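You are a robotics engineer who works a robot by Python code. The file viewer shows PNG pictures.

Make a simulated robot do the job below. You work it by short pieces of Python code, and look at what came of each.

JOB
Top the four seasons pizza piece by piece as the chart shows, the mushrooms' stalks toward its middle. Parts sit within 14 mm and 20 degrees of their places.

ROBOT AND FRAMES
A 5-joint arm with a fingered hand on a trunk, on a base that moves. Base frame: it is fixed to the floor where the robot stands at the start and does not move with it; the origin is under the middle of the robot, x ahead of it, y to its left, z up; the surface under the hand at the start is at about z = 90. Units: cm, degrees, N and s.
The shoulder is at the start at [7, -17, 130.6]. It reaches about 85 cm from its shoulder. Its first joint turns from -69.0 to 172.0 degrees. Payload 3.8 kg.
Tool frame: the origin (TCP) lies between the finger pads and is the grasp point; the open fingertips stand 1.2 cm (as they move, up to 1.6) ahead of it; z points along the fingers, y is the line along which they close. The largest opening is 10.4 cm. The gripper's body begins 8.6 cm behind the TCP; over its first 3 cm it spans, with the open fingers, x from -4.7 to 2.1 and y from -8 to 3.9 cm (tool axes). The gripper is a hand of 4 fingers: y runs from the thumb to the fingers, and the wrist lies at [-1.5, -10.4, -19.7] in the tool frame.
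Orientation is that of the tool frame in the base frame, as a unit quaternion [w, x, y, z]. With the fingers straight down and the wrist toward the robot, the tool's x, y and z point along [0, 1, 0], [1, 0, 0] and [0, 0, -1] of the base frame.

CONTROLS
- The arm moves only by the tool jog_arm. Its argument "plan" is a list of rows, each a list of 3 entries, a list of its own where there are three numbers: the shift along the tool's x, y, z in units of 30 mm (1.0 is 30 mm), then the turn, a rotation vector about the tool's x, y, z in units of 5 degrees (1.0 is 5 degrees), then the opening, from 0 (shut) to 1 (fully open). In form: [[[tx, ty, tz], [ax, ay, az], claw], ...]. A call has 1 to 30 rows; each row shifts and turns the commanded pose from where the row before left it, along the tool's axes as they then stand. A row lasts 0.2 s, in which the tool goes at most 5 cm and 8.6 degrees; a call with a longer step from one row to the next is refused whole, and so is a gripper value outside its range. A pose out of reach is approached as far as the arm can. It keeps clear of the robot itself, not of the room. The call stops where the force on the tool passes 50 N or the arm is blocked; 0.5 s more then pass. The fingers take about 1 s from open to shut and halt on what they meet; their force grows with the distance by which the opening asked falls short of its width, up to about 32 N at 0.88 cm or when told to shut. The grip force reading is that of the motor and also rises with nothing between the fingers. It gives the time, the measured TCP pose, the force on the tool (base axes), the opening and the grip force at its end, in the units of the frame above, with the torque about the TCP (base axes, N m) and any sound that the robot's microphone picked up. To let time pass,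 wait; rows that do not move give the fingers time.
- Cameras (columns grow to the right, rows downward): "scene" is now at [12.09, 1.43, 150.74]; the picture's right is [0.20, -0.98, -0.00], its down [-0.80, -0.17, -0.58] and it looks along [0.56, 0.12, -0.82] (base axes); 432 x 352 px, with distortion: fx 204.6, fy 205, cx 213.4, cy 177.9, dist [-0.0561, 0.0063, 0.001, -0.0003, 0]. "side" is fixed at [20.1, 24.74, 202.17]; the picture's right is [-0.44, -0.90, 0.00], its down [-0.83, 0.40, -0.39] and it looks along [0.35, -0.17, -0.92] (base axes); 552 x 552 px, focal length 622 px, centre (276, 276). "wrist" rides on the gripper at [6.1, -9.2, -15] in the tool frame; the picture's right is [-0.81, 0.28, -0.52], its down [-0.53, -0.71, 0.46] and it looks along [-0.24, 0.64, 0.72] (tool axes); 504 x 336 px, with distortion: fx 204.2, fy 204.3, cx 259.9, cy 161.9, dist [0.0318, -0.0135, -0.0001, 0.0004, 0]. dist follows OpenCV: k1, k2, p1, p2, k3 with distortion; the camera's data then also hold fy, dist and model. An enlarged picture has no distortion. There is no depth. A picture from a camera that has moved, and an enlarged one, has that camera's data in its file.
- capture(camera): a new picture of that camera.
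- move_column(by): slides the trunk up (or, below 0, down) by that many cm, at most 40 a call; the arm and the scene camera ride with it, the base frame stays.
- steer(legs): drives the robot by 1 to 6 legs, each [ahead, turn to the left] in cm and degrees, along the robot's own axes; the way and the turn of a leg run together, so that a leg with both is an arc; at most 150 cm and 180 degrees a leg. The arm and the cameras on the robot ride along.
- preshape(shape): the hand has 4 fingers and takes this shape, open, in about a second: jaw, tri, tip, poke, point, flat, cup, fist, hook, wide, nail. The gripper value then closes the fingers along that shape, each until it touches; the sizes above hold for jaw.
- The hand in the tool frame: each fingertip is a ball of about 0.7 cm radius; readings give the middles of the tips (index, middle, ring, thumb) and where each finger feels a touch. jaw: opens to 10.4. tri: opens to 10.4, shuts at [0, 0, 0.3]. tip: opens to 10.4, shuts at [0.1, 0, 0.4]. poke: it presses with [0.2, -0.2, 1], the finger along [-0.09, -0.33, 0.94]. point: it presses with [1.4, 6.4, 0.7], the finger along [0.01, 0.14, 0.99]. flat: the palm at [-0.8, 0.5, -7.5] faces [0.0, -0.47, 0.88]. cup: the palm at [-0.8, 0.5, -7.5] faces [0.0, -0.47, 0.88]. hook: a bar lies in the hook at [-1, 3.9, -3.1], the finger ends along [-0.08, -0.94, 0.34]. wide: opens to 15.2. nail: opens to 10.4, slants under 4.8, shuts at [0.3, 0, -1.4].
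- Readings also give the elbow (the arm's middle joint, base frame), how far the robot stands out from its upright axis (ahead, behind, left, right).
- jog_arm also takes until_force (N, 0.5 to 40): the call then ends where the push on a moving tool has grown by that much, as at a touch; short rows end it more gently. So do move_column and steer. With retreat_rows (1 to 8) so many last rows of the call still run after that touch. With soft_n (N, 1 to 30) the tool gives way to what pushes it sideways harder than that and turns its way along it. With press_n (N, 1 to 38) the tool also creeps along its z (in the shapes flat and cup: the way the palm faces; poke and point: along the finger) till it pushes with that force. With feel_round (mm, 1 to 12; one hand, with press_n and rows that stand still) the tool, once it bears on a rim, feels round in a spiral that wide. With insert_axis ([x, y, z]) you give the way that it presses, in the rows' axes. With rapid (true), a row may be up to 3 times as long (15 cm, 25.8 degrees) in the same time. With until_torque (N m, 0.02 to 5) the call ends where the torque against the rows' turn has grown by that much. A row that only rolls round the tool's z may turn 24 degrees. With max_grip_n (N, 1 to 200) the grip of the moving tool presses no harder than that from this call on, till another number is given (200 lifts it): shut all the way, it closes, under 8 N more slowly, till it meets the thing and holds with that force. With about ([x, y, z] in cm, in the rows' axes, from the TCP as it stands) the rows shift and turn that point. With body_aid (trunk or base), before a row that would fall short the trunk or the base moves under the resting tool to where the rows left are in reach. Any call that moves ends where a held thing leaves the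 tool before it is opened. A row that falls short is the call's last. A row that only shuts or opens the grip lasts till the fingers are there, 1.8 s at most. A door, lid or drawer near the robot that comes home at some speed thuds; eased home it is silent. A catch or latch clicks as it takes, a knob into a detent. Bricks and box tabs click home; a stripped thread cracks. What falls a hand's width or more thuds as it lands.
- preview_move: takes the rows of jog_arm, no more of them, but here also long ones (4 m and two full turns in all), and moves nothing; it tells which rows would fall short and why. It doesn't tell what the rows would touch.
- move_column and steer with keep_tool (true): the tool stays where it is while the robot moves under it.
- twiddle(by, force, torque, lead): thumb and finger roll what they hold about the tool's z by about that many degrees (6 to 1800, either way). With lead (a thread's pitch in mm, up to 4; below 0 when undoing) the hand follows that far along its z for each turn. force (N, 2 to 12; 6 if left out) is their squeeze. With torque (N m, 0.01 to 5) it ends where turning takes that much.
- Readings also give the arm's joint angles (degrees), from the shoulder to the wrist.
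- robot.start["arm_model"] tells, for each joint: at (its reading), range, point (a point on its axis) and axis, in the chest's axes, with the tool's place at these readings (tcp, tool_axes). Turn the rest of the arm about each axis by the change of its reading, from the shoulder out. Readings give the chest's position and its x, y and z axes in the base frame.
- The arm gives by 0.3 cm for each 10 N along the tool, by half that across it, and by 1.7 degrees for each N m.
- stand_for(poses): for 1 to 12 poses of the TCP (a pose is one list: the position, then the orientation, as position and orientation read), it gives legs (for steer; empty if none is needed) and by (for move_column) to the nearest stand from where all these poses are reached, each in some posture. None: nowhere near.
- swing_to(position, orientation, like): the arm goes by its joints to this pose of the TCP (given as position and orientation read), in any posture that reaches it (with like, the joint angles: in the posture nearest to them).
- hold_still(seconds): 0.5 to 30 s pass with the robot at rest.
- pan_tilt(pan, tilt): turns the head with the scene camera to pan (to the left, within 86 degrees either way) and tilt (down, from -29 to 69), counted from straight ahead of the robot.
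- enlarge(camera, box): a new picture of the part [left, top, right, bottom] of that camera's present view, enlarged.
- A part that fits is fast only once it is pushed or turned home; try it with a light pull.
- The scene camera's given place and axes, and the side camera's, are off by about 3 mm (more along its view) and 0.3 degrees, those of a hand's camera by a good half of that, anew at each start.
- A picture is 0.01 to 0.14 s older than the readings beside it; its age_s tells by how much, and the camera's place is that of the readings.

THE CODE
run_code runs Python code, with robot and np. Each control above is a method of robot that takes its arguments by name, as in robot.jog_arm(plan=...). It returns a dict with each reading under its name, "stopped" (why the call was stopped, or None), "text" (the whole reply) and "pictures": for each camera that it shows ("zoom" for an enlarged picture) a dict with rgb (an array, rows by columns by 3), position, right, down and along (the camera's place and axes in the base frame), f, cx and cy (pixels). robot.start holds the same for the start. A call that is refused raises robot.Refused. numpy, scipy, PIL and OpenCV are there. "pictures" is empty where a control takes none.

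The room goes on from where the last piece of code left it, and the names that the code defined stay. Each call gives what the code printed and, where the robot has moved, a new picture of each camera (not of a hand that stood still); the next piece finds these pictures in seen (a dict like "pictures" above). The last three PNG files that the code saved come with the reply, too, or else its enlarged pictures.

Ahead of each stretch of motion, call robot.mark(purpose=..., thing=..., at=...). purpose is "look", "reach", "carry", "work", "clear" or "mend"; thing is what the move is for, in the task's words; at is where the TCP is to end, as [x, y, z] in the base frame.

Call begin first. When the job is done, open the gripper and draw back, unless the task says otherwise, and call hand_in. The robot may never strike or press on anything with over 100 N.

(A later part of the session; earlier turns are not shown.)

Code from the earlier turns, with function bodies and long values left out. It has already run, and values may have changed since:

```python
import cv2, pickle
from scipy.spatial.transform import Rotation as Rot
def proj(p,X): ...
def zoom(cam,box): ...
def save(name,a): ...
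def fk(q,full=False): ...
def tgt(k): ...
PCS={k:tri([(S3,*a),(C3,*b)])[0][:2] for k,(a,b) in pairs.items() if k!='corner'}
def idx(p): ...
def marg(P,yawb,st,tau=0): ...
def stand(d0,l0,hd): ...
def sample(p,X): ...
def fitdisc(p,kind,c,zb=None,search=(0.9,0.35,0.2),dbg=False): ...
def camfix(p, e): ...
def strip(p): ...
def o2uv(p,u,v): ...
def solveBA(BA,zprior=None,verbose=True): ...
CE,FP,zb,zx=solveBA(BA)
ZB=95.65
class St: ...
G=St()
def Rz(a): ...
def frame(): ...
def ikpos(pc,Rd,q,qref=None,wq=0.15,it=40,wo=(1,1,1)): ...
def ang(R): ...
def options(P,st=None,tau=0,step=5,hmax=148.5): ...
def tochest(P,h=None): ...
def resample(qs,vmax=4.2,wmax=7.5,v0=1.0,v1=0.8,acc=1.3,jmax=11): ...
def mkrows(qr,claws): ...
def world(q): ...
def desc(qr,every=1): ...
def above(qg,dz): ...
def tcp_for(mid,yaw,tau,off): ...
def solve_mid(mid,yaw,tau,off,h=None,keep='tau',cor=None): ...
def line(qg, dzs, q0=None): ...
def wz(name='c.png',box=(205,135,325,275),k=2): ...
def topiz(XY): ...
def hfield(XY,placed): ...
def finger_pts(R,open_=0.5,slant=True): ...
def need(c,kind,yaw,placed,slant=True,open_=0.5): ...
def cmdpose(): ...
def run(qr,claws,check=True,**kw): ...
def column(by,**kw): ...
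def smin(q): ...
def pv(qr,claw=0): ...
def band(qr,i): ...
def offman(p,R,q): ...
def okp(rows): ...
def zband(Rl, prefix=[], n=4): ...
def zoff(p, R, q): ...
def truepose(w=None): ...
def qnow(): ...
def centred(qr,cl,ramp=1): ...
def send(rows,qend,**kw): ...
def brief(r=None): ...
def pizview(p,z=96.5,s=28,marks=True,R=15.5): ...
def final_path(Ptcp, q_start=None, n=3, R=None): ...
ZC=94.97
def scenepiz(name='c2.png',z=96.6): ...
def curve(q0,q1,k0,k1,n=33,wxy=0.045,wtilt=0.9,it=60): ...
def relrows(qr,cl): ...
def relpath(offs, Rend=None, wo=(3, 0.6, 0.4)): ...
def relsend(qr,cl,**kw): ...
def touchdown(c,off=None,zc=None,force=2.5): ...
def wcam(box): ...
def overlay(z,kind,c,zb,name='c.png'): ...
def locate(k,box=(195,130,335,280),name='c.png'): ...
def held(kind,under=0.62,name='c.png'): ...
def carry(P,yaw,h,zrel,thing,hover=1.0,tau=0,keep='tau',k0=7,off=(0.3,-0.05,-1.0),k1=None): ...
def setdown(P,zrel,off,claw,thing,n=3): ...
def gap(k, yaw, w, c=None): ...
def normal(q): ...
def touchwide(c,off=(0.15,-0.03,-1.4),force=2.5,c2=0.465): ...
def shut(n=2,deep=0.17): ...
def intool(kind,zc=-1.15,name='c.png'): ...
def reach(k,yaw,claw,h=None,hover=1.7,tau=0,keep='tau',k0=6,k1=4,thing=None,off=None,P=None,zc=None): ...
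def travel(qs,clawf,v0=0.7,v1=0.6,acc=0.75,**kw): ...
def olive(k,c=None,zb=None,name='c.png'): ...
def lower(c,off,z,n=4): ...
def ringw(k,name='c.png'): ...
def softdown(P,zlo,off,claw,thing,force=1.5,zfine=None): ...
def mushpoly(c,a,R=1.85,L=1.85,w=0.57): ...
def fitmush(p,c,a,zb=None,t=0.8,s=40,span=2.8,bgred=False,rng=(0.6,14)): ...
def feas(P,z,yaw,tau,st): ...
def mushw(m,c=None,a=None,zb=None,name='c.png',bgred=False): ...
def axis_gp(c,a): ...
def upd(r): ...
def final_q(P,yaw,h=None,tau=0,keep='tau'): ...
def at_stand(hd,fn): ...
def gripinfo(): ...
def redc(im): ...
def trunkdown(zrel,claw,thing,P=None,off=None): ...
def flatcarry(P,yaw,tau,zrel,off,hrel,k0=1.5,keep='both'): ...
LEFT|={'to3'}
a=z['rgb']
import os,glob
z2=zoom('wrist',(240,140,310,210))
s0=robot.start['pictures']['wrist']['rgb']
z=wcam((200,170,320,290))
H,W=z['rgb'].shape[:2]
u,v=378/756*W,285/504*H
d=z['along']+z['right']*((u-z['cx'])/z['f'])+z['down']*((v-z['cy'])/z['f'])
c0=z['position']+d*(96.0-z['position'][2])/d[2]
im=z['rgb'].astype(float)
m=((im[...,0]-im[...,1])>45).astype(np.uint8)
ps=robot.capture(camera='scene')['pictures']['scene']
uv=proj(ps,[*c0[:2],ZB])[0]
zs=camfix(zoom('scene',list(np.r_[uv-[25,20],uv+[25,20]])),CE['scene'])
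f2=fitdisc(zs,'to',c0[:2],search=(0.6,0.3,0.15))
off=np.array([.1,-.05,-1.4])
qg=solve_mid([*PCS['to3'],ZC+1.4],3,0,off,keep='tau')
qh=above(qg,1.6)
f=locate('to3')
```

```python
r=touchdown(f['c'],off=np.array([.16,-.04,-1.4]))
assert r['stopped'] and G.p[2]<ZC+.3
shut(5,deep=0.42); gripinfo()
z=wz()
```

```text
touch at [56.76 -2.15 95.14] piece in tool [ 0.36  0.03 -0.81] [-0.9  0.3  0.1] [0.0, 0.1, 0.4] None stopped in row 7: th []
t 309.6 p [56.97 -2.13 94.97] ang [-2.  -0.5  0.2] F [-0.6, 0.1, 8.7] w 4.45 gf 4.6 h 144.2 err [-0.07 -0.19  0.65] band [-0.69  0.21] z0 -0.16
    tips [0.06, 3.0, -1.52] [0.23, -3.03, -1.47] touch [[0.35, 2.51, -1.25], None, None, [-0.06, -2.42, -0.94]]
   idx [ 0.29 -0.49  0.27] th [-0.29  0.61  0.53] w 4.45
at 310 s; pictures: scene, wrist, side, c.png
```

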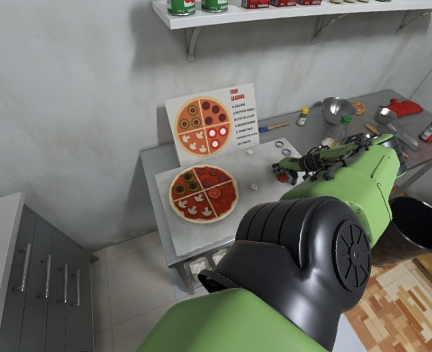

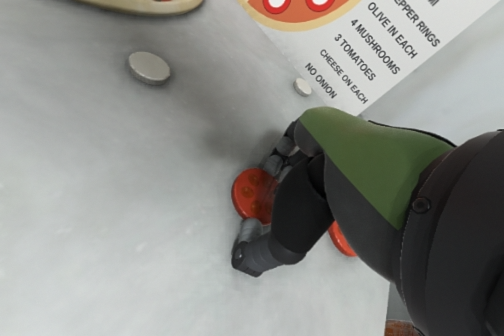

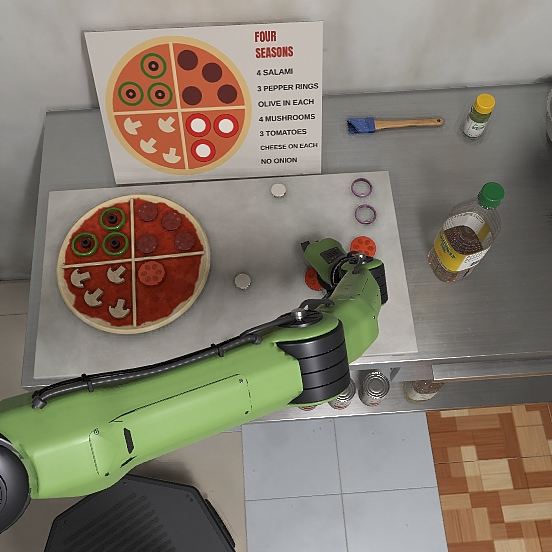

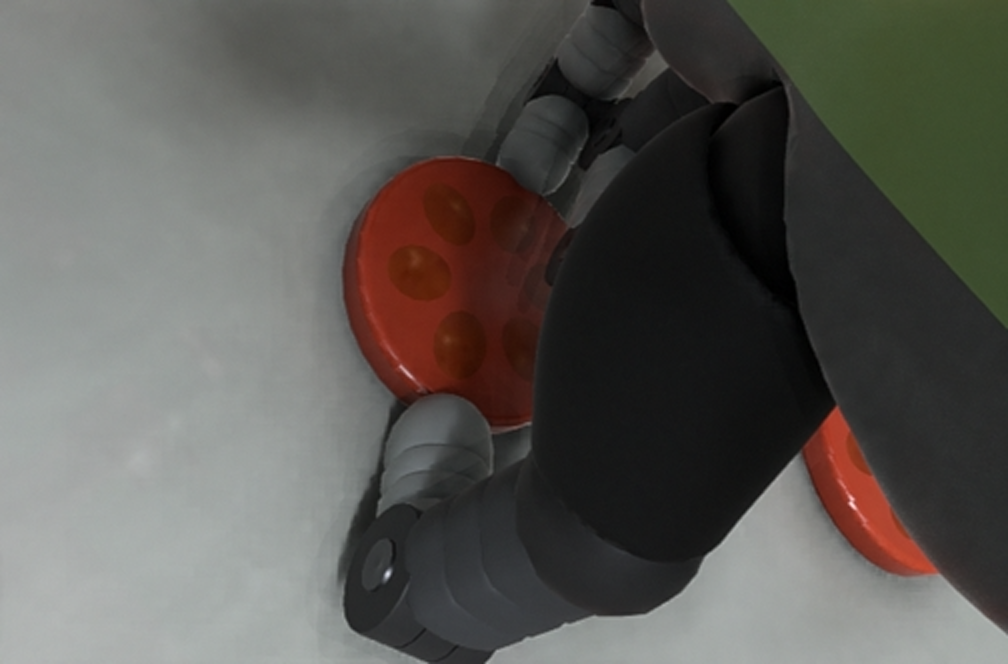

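```python
P=tgt('T2')
robot.mark(purpose='carry',thing='tomato',at=[float(P[0]),float(P[1]),95.9])
column(1.8); brief(); gripinfo()
Q=intool('to',zc=-1.15); z=wz('c2.png')
```

```text
t 310.5 p [56.88 -2.03 96.43] ang [-1.9 -0.5  0.1] F [0.1, 0.2, 0.2] w 4.44 gf 5.5 h 145.9 err [-0.07 -0.19  0.65] band [-0.69  0.21] z0 -0.0
    tips [0.22, 3.07, -1.51] [0.13, -2.95, -1.38] touch [[0.27, 2.52, -1.47], None, None, [0.1, -2.39, -1.41]]
   idx [ 0.05 -0.55  0.04] th [-0.03  0.56 -0.03] w 4.44
   in tool [ 0.42  0.02 -1.15] if mid-pinch [ 0.39  0.06 -1.09] dr -0.05 39
at 311 s; pictures: scene, wrist, side, c.png, c2.png
```

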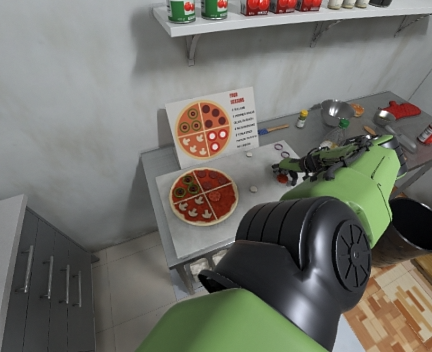

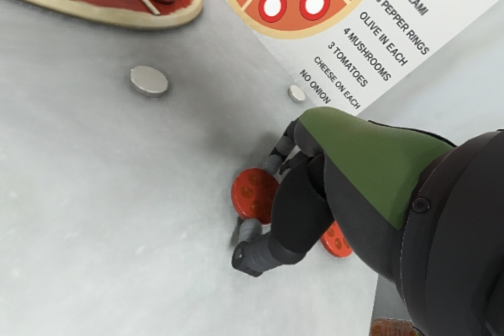

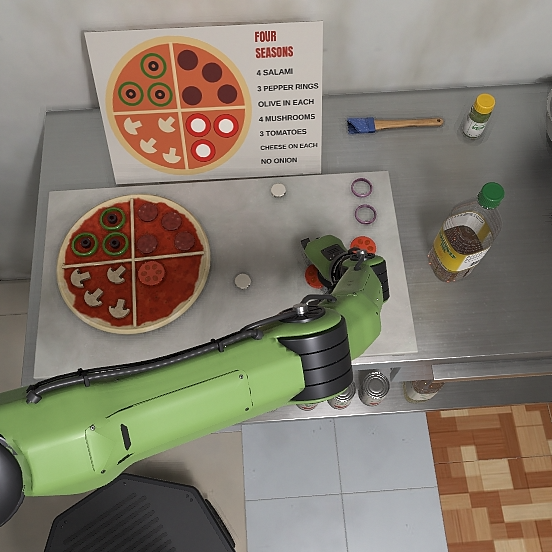

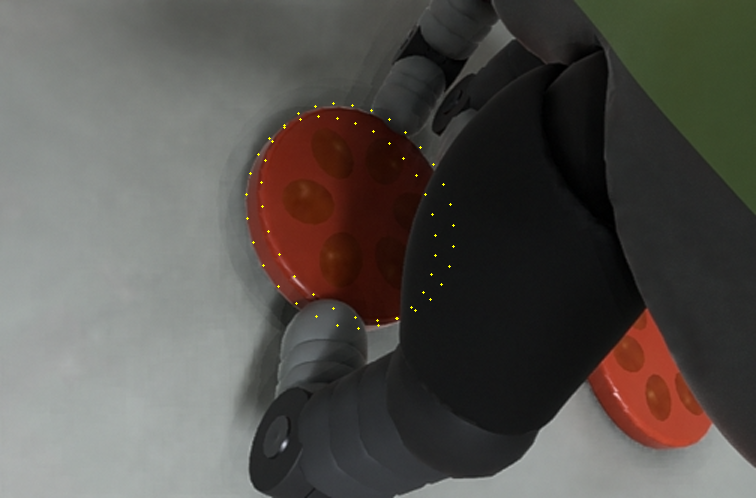

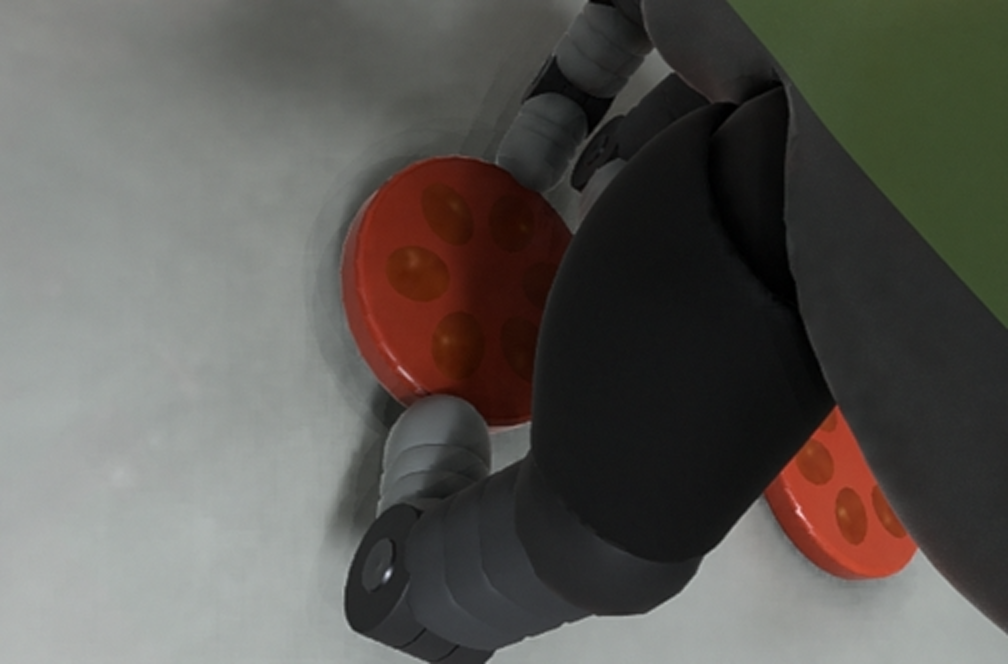

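```python
LEFT-={'to3'}
offt=np.array([.35,.05,-1.15])
ok=flatcarry(P,10,0,95.9,offt,142.35,k0=1.5)
if ok: z=wz()
```

```text
goal [-53.  85.  98.  -6.  85.] [10.2  1.8  0. ] [68.67 20.14 99.47]
   path {'tilt': 4.2, 'len': 26.1, 'D': 25.1, 'dmax': 57.4, 'zmax': 99.5}
   zs [96.4 96.9 97.4 97.8 98.1 98.4 98.7 99.1 99.4]
t 313.2 p [68.84 20.08 99.6 ] ang [10.1  2.   0. ] F [0.4, -0.3, -0.3] w 4.41 gf 4.4 h 145.9 err [ 0.17 -0.06  0.11] band [-0.09  0.33] z0 0.0
    tips [0.22, 3.07, -1.51] [0.13, -2.95, -1.38] touch [[0.17, 2.46, -1.49], None, None, [0.13, -2.35, -1.44]]
   idx [-0.05 -0.61  0.02] th [ 0.    0.6  -0.06] w 4.41
   piece over [ 0.17 -0.07]
at 313 s; pictures: scene, wrist, side, c.png
```

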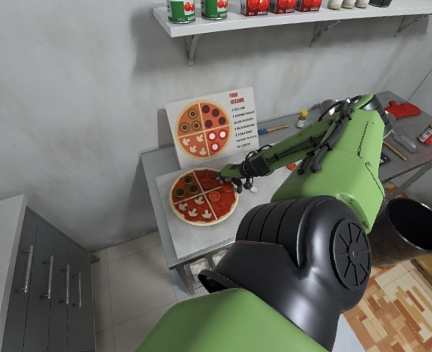

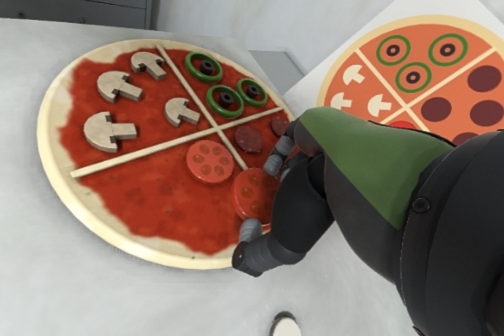

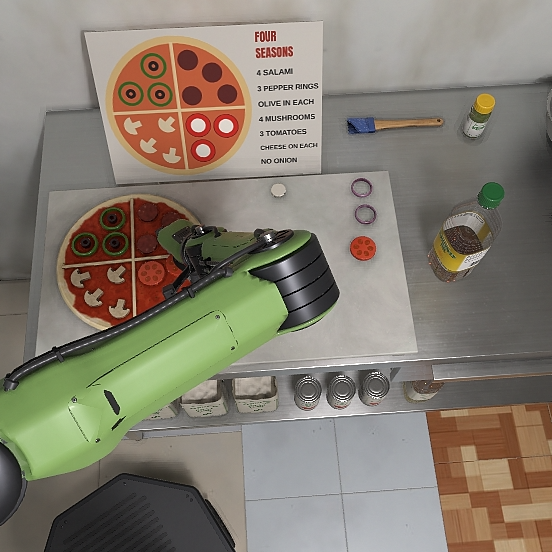

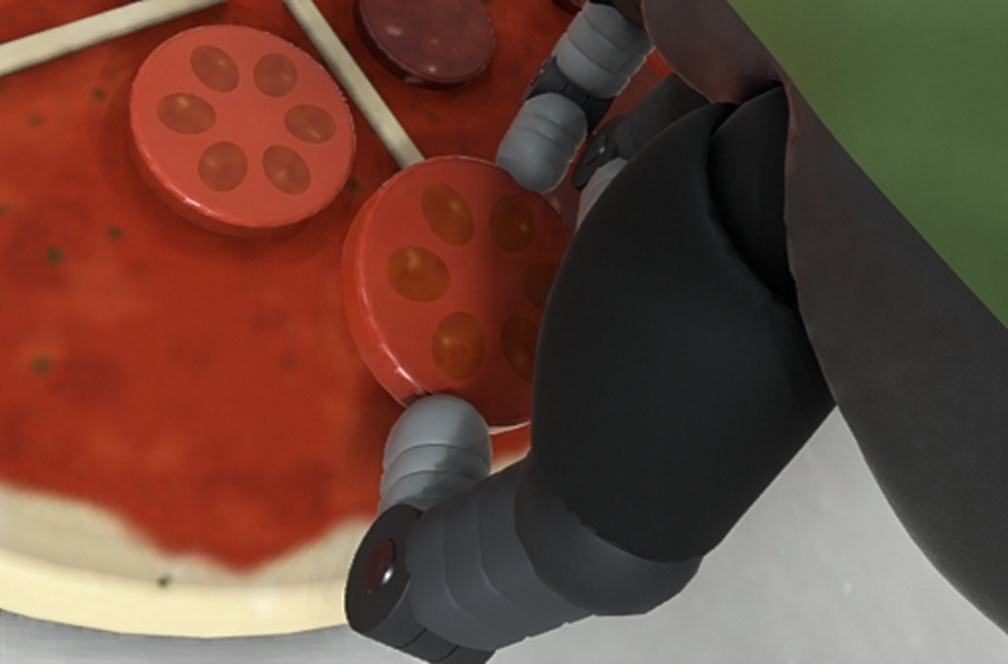

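```python
trunkdown(95.93,0.48,'tomato')
z=wz(box=(180,120,330,290),k=1.5)
k='to2'
print([(int(round(y)),round(float(h),1),q.round(0).tolist(),gap(k,y,4.9)[0]) for y,h,q in options([*PCS[k],ZC],step=5)])
for y in (-15,-10,-5,0):
    for tau in (-5,0): 
        s=feas(PCS[k],ZC,y,tau,G.st); print(y,tau,s and (round(float(s[0]),1),s[1].round(0),round(float(s[2]),1)))
```

```text
down [68.84 20.12 95.92] [10.2  2.1 -0.1] [-0.1, 0.6, 0.0] 4.39 None
   idx [ 0.   -0.38  0.01] th [0.08 0.45 0.03] w 4.39
t 315.4 p [68.83 20.13 95.86] ang [10.3  1.9 -0.3] F [-2.2, -0.2, 5.8] w 5.04 gf 0.1 h 142.2 err [ 0.17 -0.06  0.11] band [-0.09  0.33] z0 -0.0
    tips [0.17, 3.09, -1.2] [0.1, -3.07, -1.39] touch [[0.06, 3.26, -0.77], None, None, [0.03, -2.94, -1.11]]
[(-46, 138.6, [-63.0, 83.0, 52.0, 8.0, 131.0], 0.51), (-41, 138.4, [-60.0, 81.0, 50.0, 12.0, 124.0], 0.4), (-36, 138.0, [-57.0, 80.0, 47.0, 17.0, 118.0], 0.33), (-31, 137.4, [-56.0, 80.0, 44.0, 23.0, 113.0], 0.32), (-26, 136.6, [-54.0, 79.0, 41.0, 28.0, 108.0], 0.36), (-21, 135.6, [-54.0, 80.0, 39.0, 34.0, 104.0], 0.46), (-16, 134.3, [-53.0, 80.0, 35.0, 40.0, 100.0], 0.61), (-11, 132.7, [-53.0, 81.0, 32.0, 46.0, 97.0], 0.83), (-6, 130.8, [-53.0, 82.0, 29.0, 52.0, 94.0], 1.11), (-1, 128.3, [-53.0, 84.0, 24.0, 60.0, 92.0], 1.44), (4, 125.0, [-53.0, 85.0, 19.0, 68.0, 89.0], 1.79)]
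-15 -5 (136.3, array([-53.,  79.,  40.,  32.,  95.]), 12.8)
-15 0 (133.9, array([-53.,  80.,  35.,  41.,  99.]), 13.0)
-10 -5 (135.1, array([-53.,  80.,  37.,  38.,  92.]), 13.3)
-10 0 (132.2, array([-53.,  81.,  31.,  48.,  96.]), 13.3)
-5 -5 (133.7, array([-52.,  80.,  34.,  44.,  88.]), 13.6)
-5 0 (130.1, array([-53.,  82.,  27.,  54.,  93.]), 13.3)
0 -5 (132.0, array([-52.,  81.,  31.,  50.,  85.]), 13.7)
0 0 (127.5, array([-53.,  84.,  23.,  62.,  91.]), 13.2)
at 315 s; pictures: scene, wrist, side, c.png
```

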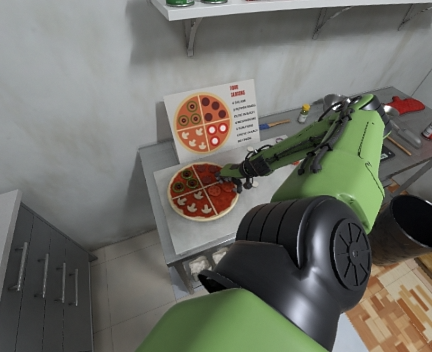

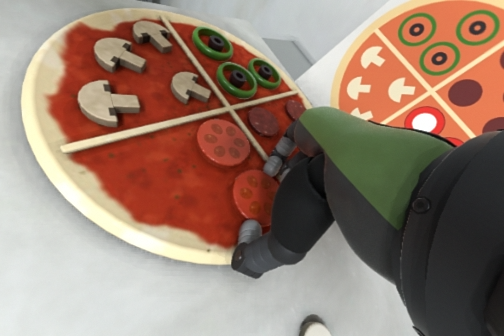

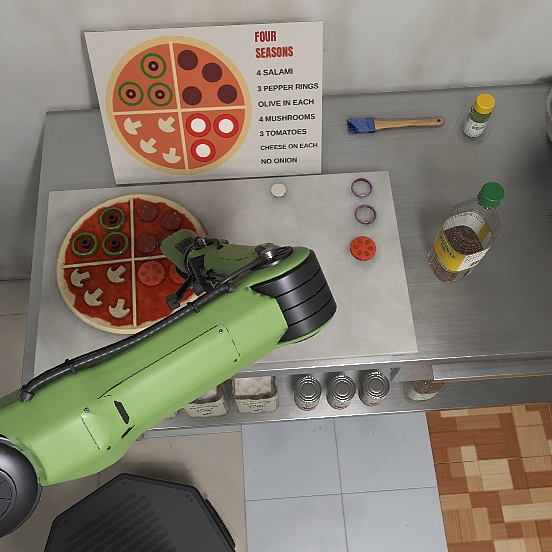

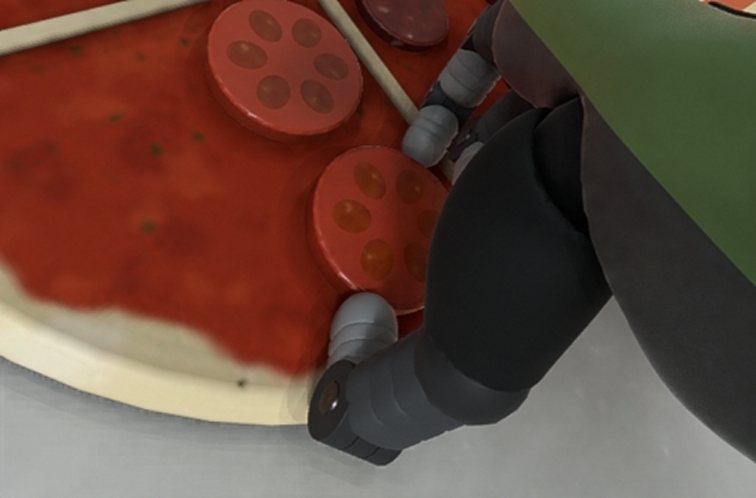

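```python
column(1.8); brief()
ps=camfix(robot.capture(camera='side')['pictures']['side'],CE['side'])
def bp(p,u,v,z):
    d=p['along']+p['right']*((u-p['cx'])/p['f'])+p['down']*((v-p['cy'])/p['f']); return p['position']+d*(z-p['position'][2])/d[2]
print('bottle base',bp(ps,449,262,94.5).round(1),'cap',[bp(ps,490,192,z).round(1) for z in (112,116,120,124)])
z=wz(box=(180,120,330,290),k=1.5)
```

```text
t 316.3 p [68.75 19.99 97.6 ] ang [10.1  1.8 -0. ] F [0.8, 0.2, 0.4] w 4.95 gf 0.0 h 144.0 err [ 0.17 -0.06  0.11] band [-0.09  0.33] z0 -0.01
    tips [0.05, 3.25, -1.19] [0.09, -3.21, -1.27] touch None
bottle base [ 49.5 -26.1  94.5] cap [array([ 52.7, -30.9, 112. ]), array([ 51.2, -28.4, 116. ]), array([ 49.8, -25.9, 120. ]), array([ 48.3, -23.5, 124. ])]
at 316 s; pictures: scene, wrist, side, c.png
```

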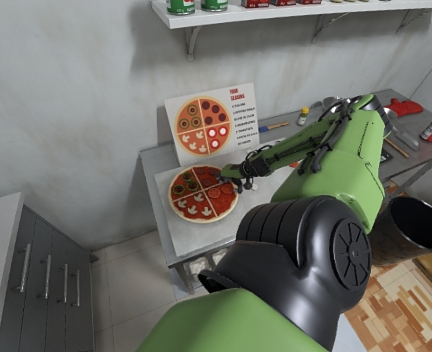

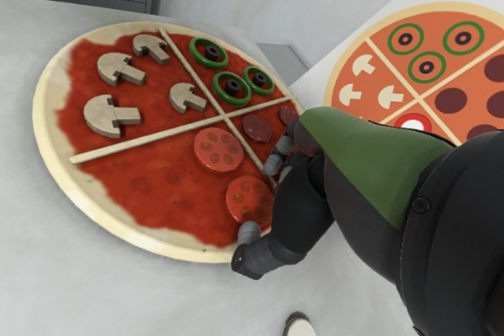

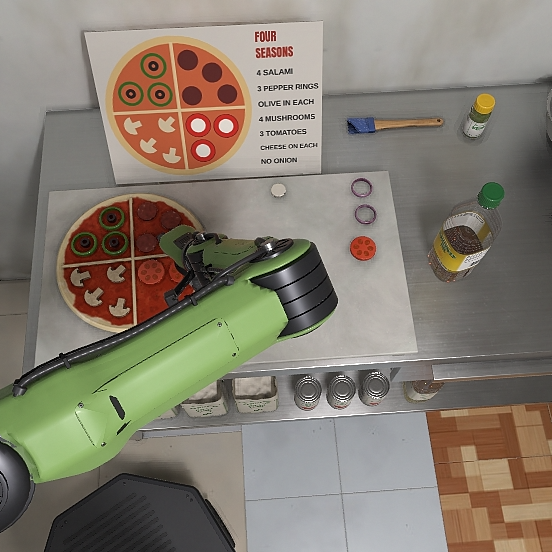

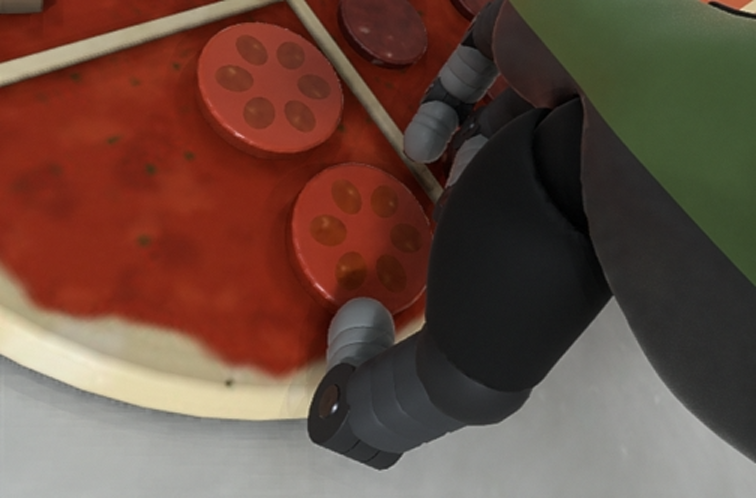

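```python
reach('to2',-15,0.48,h=133.9,thing='tomato',off=[.15,-.04,-1.4],k0=2,k1=4,hover=1.6)
f=locate('to2')
p=scenepiz(z=97.05)
```

```text
goal to2 [-53.  80.  35.  41. 100.] [-16.  -0.  -0.]
   path {'tilt': 9.3, 'len': 36.4, 'D': 33.9, 'dmax': 60.5, 'zmax': 106.7}
   fell short: row 13 (row 13: the arm can't take that pose from this posture; short by 2.0 cm and 3.0 degrees)
t 322.8 p [ 58.6  -12.48  96.64] ang [-14.9   1.5   0.8] F [-0.3, -0.1, -0.3] w 4.98 gf 0.1 h 134.0 err [-0.07 -0.18 -0.07] band [-0.69  0.51] z0 0.03
    tips [0.05, 3.25, -1.19] [0.03, -3.3, -1.36] touch None
seen to2 [ 0.06 -0.03] dr -0.02 n 54 in tool [0.21 0.07 1.  ]
at 323 s; pictures: scene, wrist, side, c.png, c2.png
```

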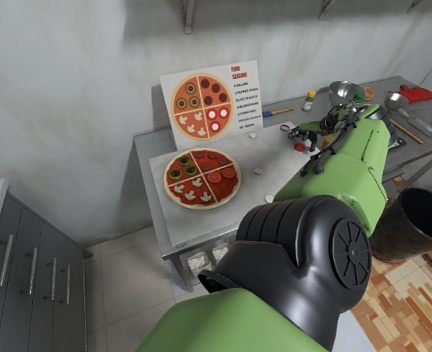

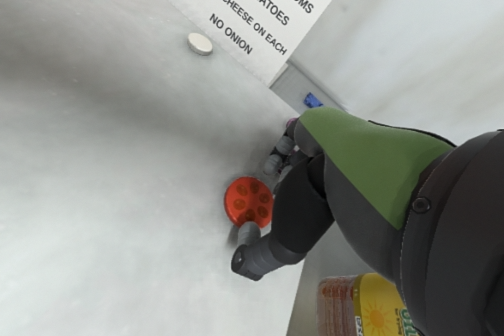

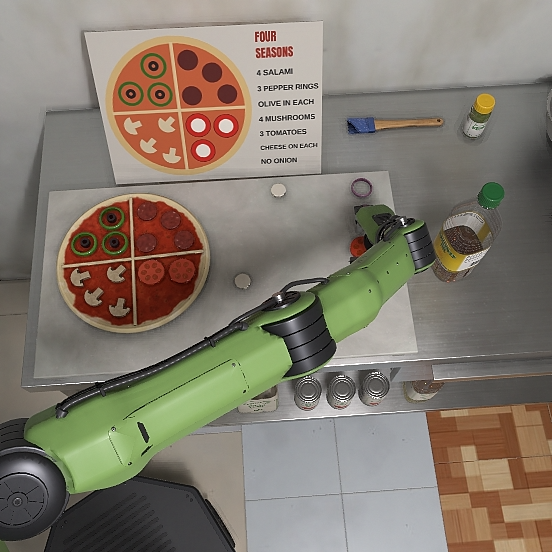

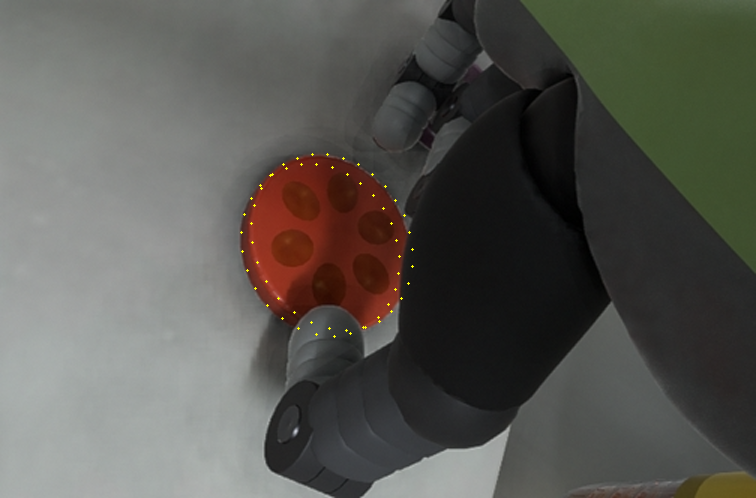

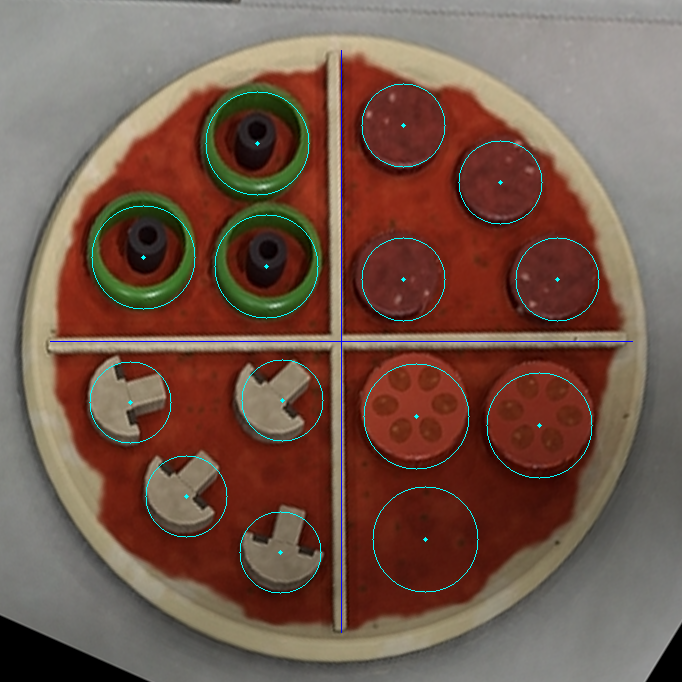

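```python
r=touchdown(f['c'],off=np.array([.14,-.04,-1.4]))
assert r['stopped'] and G.p[2]<ZC+.35
shut(5,deep=0.45); gripinfo()
P=tgt('T3')
if G.r['contact_force'][2]>5 and 4.1<G.r['grip_width']<4.65:
    robot.mark(purpose='carry',thing='tomato',at=[float(P[0]),float(P[1]),96.0])
    column(1.8); brief(); gripinfo()
    Q=intool('to',zc=-1.15)
z=wz('c2.png')
```

```text
touch at [ 58.74 -12.55  95.11] piece in tool [ 0.26 -0.11 -0.84] [-16.2  -0.2   0.1] [1.4, 0.2, 0.3] [[0.41, 2.96, -0.47], None, None, None] stopped in row 7: th []
t 325.6 p [ 58.8  -12.53  94.83] ang [-16.7  -0.7   0.1] F [1.0, -1.3, 5.3] w 4.5 gf 5.2 h 134.0 err [ 0.03 -0.14  0.61] band [-0.69  0.51] z0 0.03
    tips [0.2, 3.1, -1.52] [0.13, -3.01, -1.49] touch [[0.24, 2.59, -0.98], None, None, [-0.09, -2.2, -1.23]]
   idx [ 0.04 -0.51  0.54] th [-0.22  0.81  0.26] w 4.5
t 326.5 p [ 58.71 -12.57  96.34] ang [-16.7  -0.5   0.3] F [-0.2, -0.4, -0.2] w 4.38 gf 5.0 h 135.7 err [ 0.03 -0.14  0.61] band [-0.69  0.51] z0 0.42
    tips [0.14, 2.92, -1.31] [0.26, -2.88, -1.55] touch [[0.22, 2.51, -1.38], None, None, [0.13, -2.34, -1.38]]
   idx [ 0.08 -0.41 -0.07] th [-0.13  0.54  0.17] w 4.38
   in tool [ 0.31  0.07 -1.15] if mid-pinch [ 0.34  0.02 -1.22] dr -0.07 45
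at 327 s; pictures: scene, wrist, side, c.png, c2.png
```

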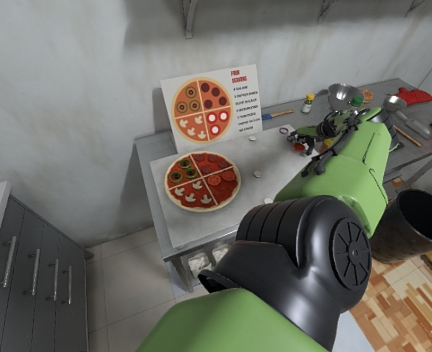

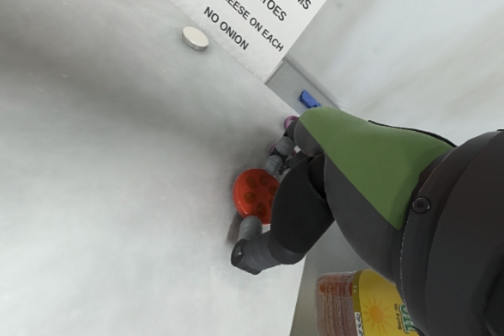

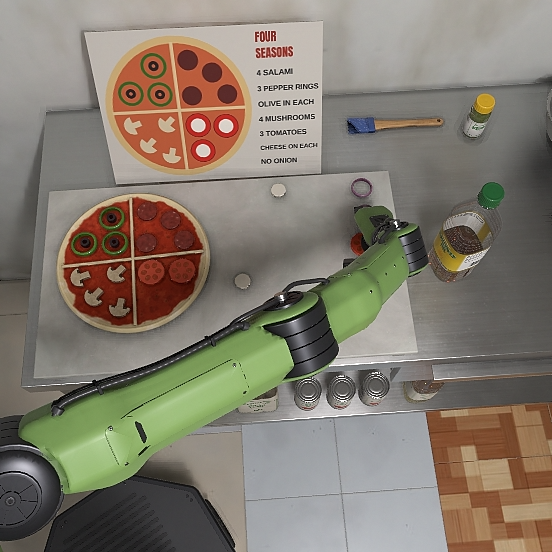

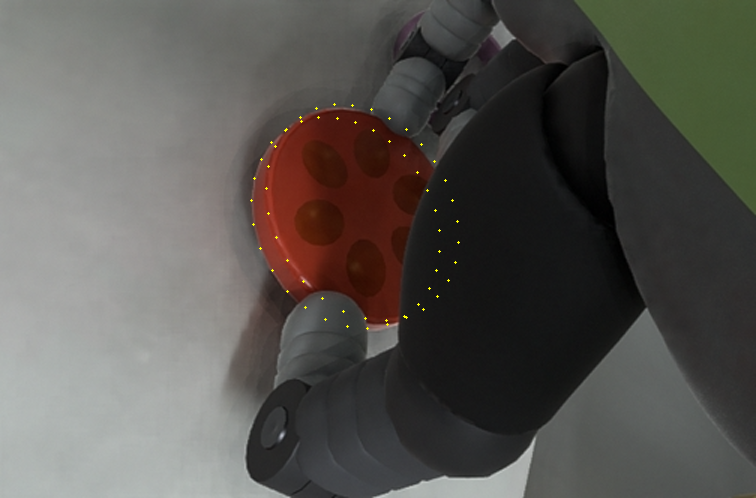

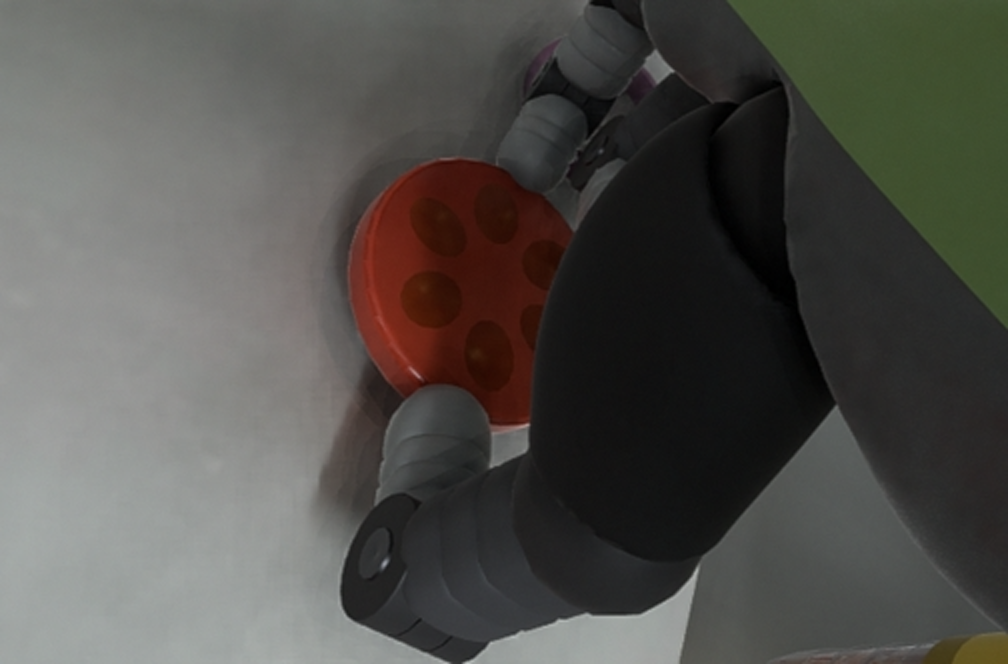

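```python
robot.mark(purpose='mend',thing='tomato',at=[58.75,-12.5,94.9])
column(-1.35); brief(); gripinfo()
upd(robot.jog_arm(plan=[[[0,0,0],[0,0,0],0.47]])); G.claw=0.47; brief()
z=wcam((195,130,335,280)); f=fitdisc(z,'to',PCS['to2'],search=(0.5,0.25,0.15)); overlay(z,'to',f['c'],ZB)
print('in tool',(G.R.T@(np.r_[f['c'],ZB]-G.p)).round(2))
```

```text
t 327.4 p [ 58.59 -12.47  95.14] ang [-16.8  -0.7   0.2] F [0.2, 0.3, -0.2] w 4.38 gf 5.1 h 134.4 err [ 0.03 -0.14  0.61] band [-0.69  0.51] z0 -0.05
    tips [0.14, 2.92, -1.31] [0.13, -2.91, -1.55] touch [[0.19, 2.45, -1.45], None, None, [0.05, -2.3, -1.29]]
   idx [ 0.05 -0.47 -0.14] th [-0.08  0.61  0.26] w 4.38
t 328.3 p [ 58.61 -12.5   95.12] ang [-16.9  -0.7   0.2] F [0.0, -0.7, 1.6] w 4.76 gf 0.1 h 134.4 err [ 0.03 -0.14  0.61] band [-0.69  0.51] z0 -0.0
    tips [0.08, 3.22, -1.2] [0.12, -3.12, -1.48] touch [[0.51, 2.9, -0.55], None, None, None]
in tool [ 0.21  0.12 -0.53]
at 328 s; pictures: scene, wrist, side, c.png
```

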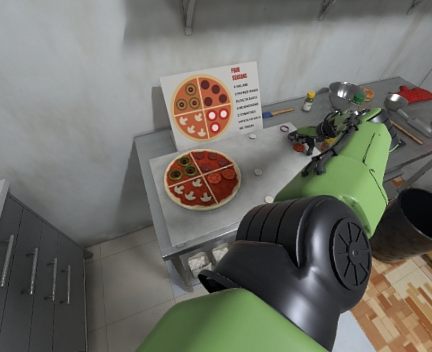

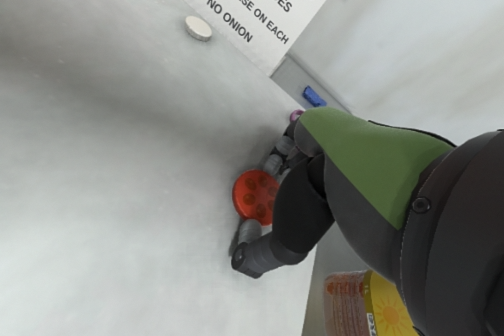

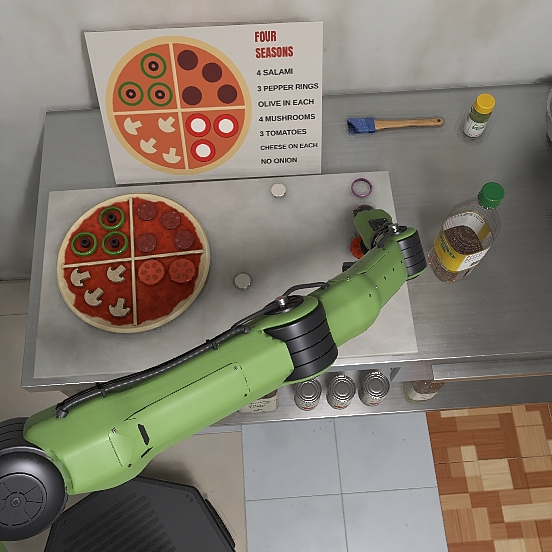

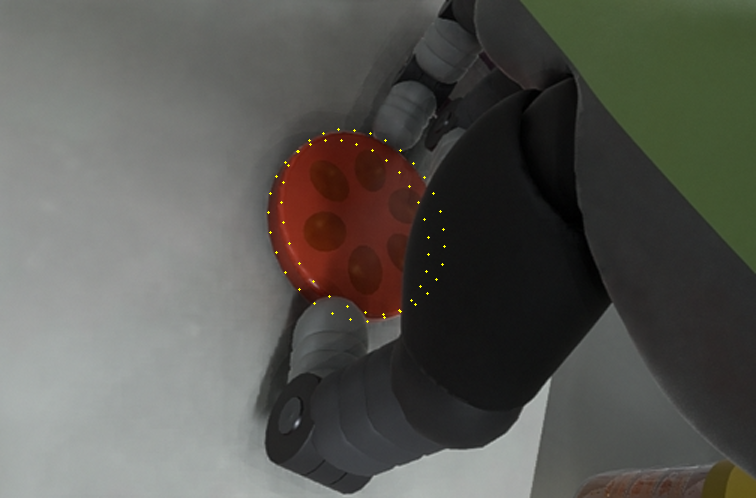

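```python
def seat(n=5,deep=0.6,dphi=-2.0):
    R0=fk(qnow())[1]; Rend=R0@Rot.from_rotvec([np.radians(dphi),0,0]).as_matrix()
    qd=relpath([np.array([0,0,-deep*.5]),np.array([0,0,-deep])],Rend); rows=relrows(qd,G.claw)
    print('   seat',ang(world(qd[-1])[1]),okp(rows))
    r=upd(robot.jog_arm(plan=rows+[[[0,0,0],[0,0,0],0]],max_grip_n=n)); G.claw=0; brief(); gripinfo(); return r
seat(5,0.68,-2.2)
z=wz()
```

```text
seat [-16.9  -0.7  -2. ] True
t 329.4 p [ 58.71 -12.51  94.97] ang [-16.9  -1.1  -1.9] F [-2.2, 1.0, 11.7] w 4.57 gf 5.2 h 134.4 err [ 0.03 -0.14  0.61] band [-0.69  0.51] z0 -0.65
    tips [0.08, 3.07, -1.26] [0.16, -2.9, -1.5] touch [[0.33, 2.67, -0.84], None, None, [-0.17, -2.57, -0.89]]
   idx [ 0.25 -0.4   0.42] th [-0.33  0.33  0.61] w 4.57
at 329 s; pictures: scene, wrist, side, c.png
```

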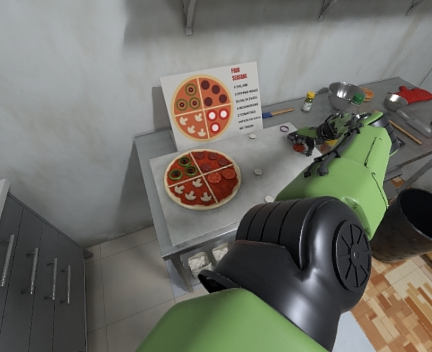

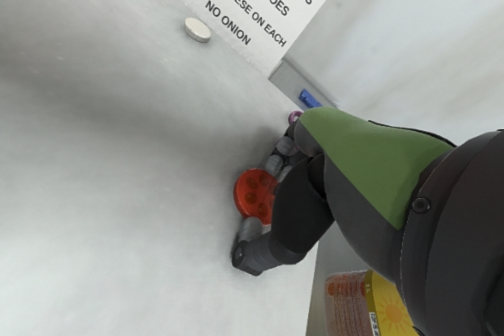

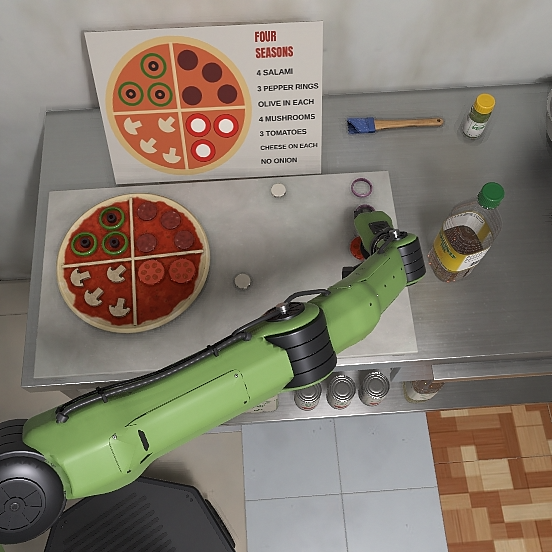

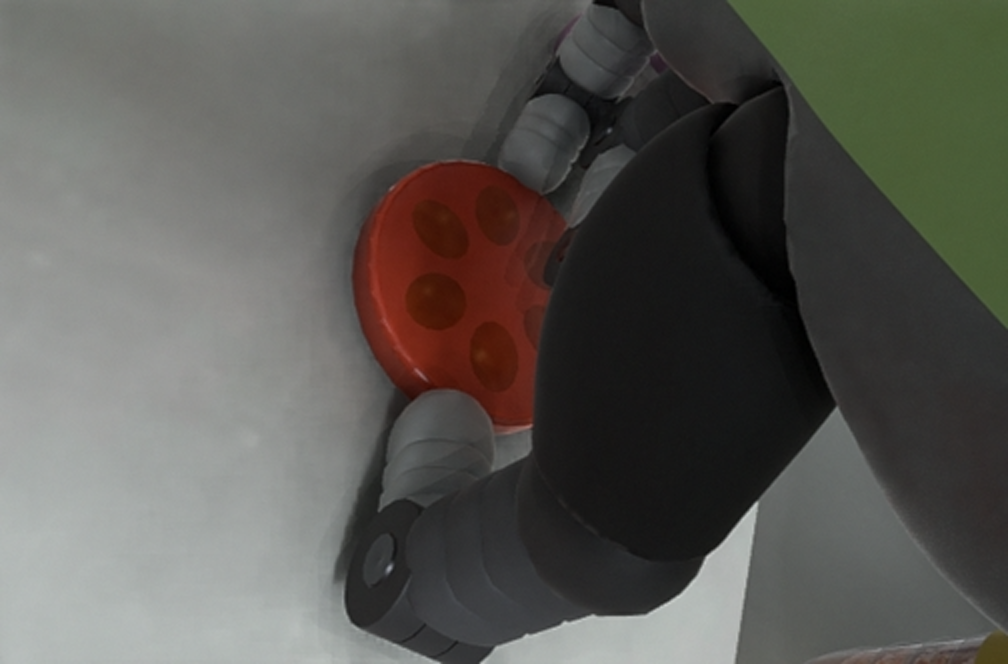

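```python
robot.mark(purpose='carry',thing='tomato',at=[float(P[0]),float(P[1]),96.0])
column(1.9,until_force=38); brief(); gripinfo()
Q=intool('to',zc=-1.15); z=wz('c2.png')
```

```text
t 331.1 p [ 58.71 -12.47  96.23] ang [-16.9  -0.7  -1.8] F [-0.9, -0.2, 0.5] w 4.44 gf 5.2 h 136.2 err [ 0.03 -0.14  0.61] band [-0.69  0.51] z0 0.11
    tips [0.09, 3.12, -1.48] [0.17, -2.83, -1.44] touch [[0.09, 2.53, -1.38], None, None, [0.03, -2.14, -1.33]]
   idx [ 0.   -0.59  0.1 ] th [-0.14  0.69  0.11] w 4.44
   in tool [ 0.24  0.16 -1.15] if mid-pinch [ 0.25  0.14 -1.17] dr -0.05 40
at 331 s; pictures: scene, wrist, side, c.png, c2.png
```

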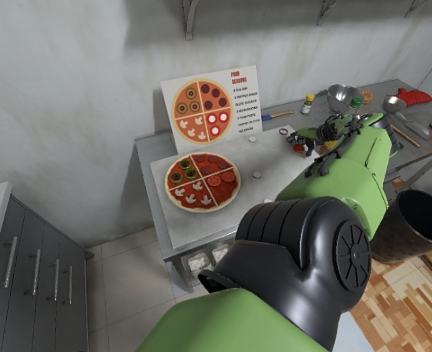

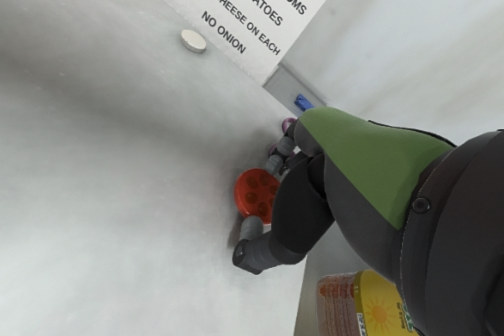

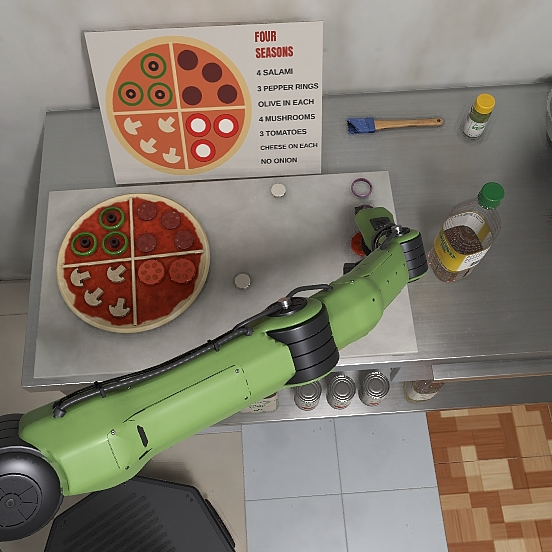

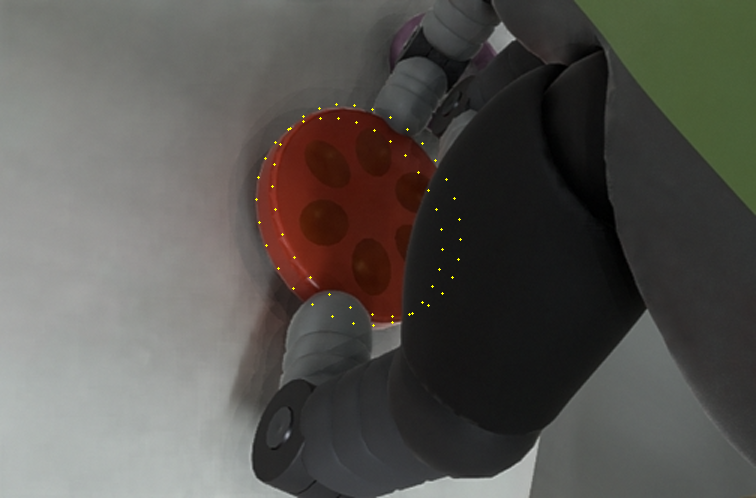

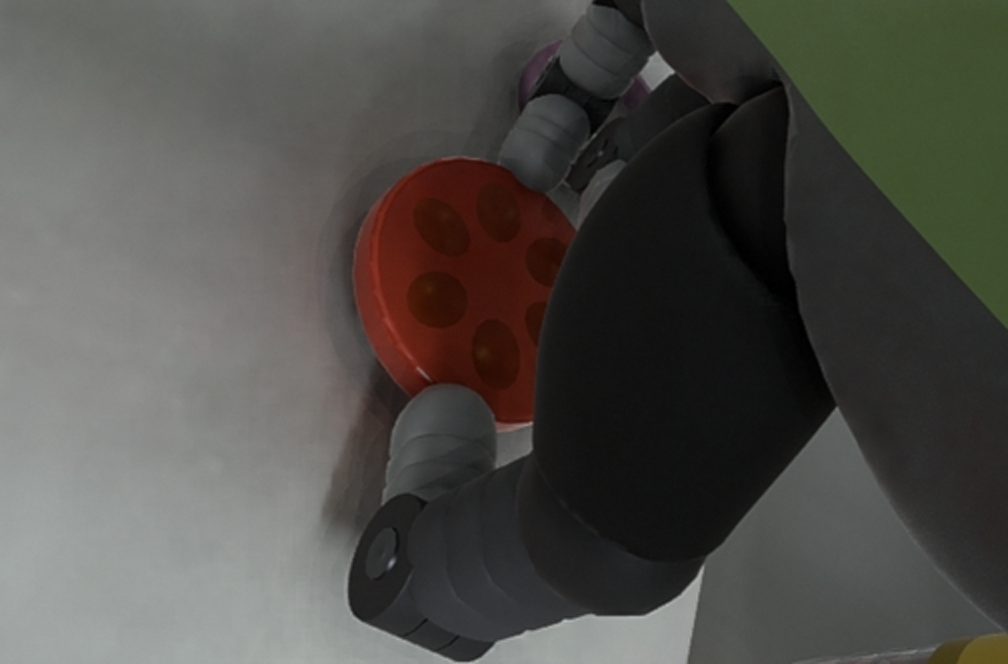

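```python
def snap(n=4): return np.mean([zoom('wrist',(225,160,295,240))['rgb'].astype(np.float32) for _ in range(n)],0)
A=snap(1)
upd(robot.hold_still(seconds=0.8)); brief(); gripinfo()
B=snap(1); print(A.shape)
def shiftof(A,B,box):
    l,t,r,b=box; a=cv2.GaussianBlur(A[t:b,l:r].mean(2),(0,0),1.5); b_=cv2.GaussianBlur(B[t:b,l:r].mean(2),(0,0),1.5)
    w=np.eye(2,3,dtype=np.float32); cv2.findTransformECC(a,b_,w,cv2.MOTION_TRANSLATION); return w[:,2].round(2)
save('c.png',np.hstack([A,B]).astype(np.uint8)); save('c2.png',np.clip(128+(B-A)*6,0,255).astype(np.uint8))
```

```text
t 331.9 p [ 58.71 -12.5   96.23] ang [-16.9  -0.7  -1.8] F [0.1, 0.0, -0.2] w 4.44 gf 4.4 h 136.2 err [ 0.03 -0.14  0.61] band [-0.69  0.51] z0 0.15
    tips [0.09, 3.12, -1.48] [0.17, -2.83, -1.44] touch [[0.11, 2.57, -1.35], None, None, [-0.07, -2.2, -1.32]]
   idx [ 0.02 -0.55  0.13] th [-0.24  0.63  0.12] w 4.44
(332, 504, 3)
at 332 s; pictures: scene, wrist, side, c.png, c2.png
```

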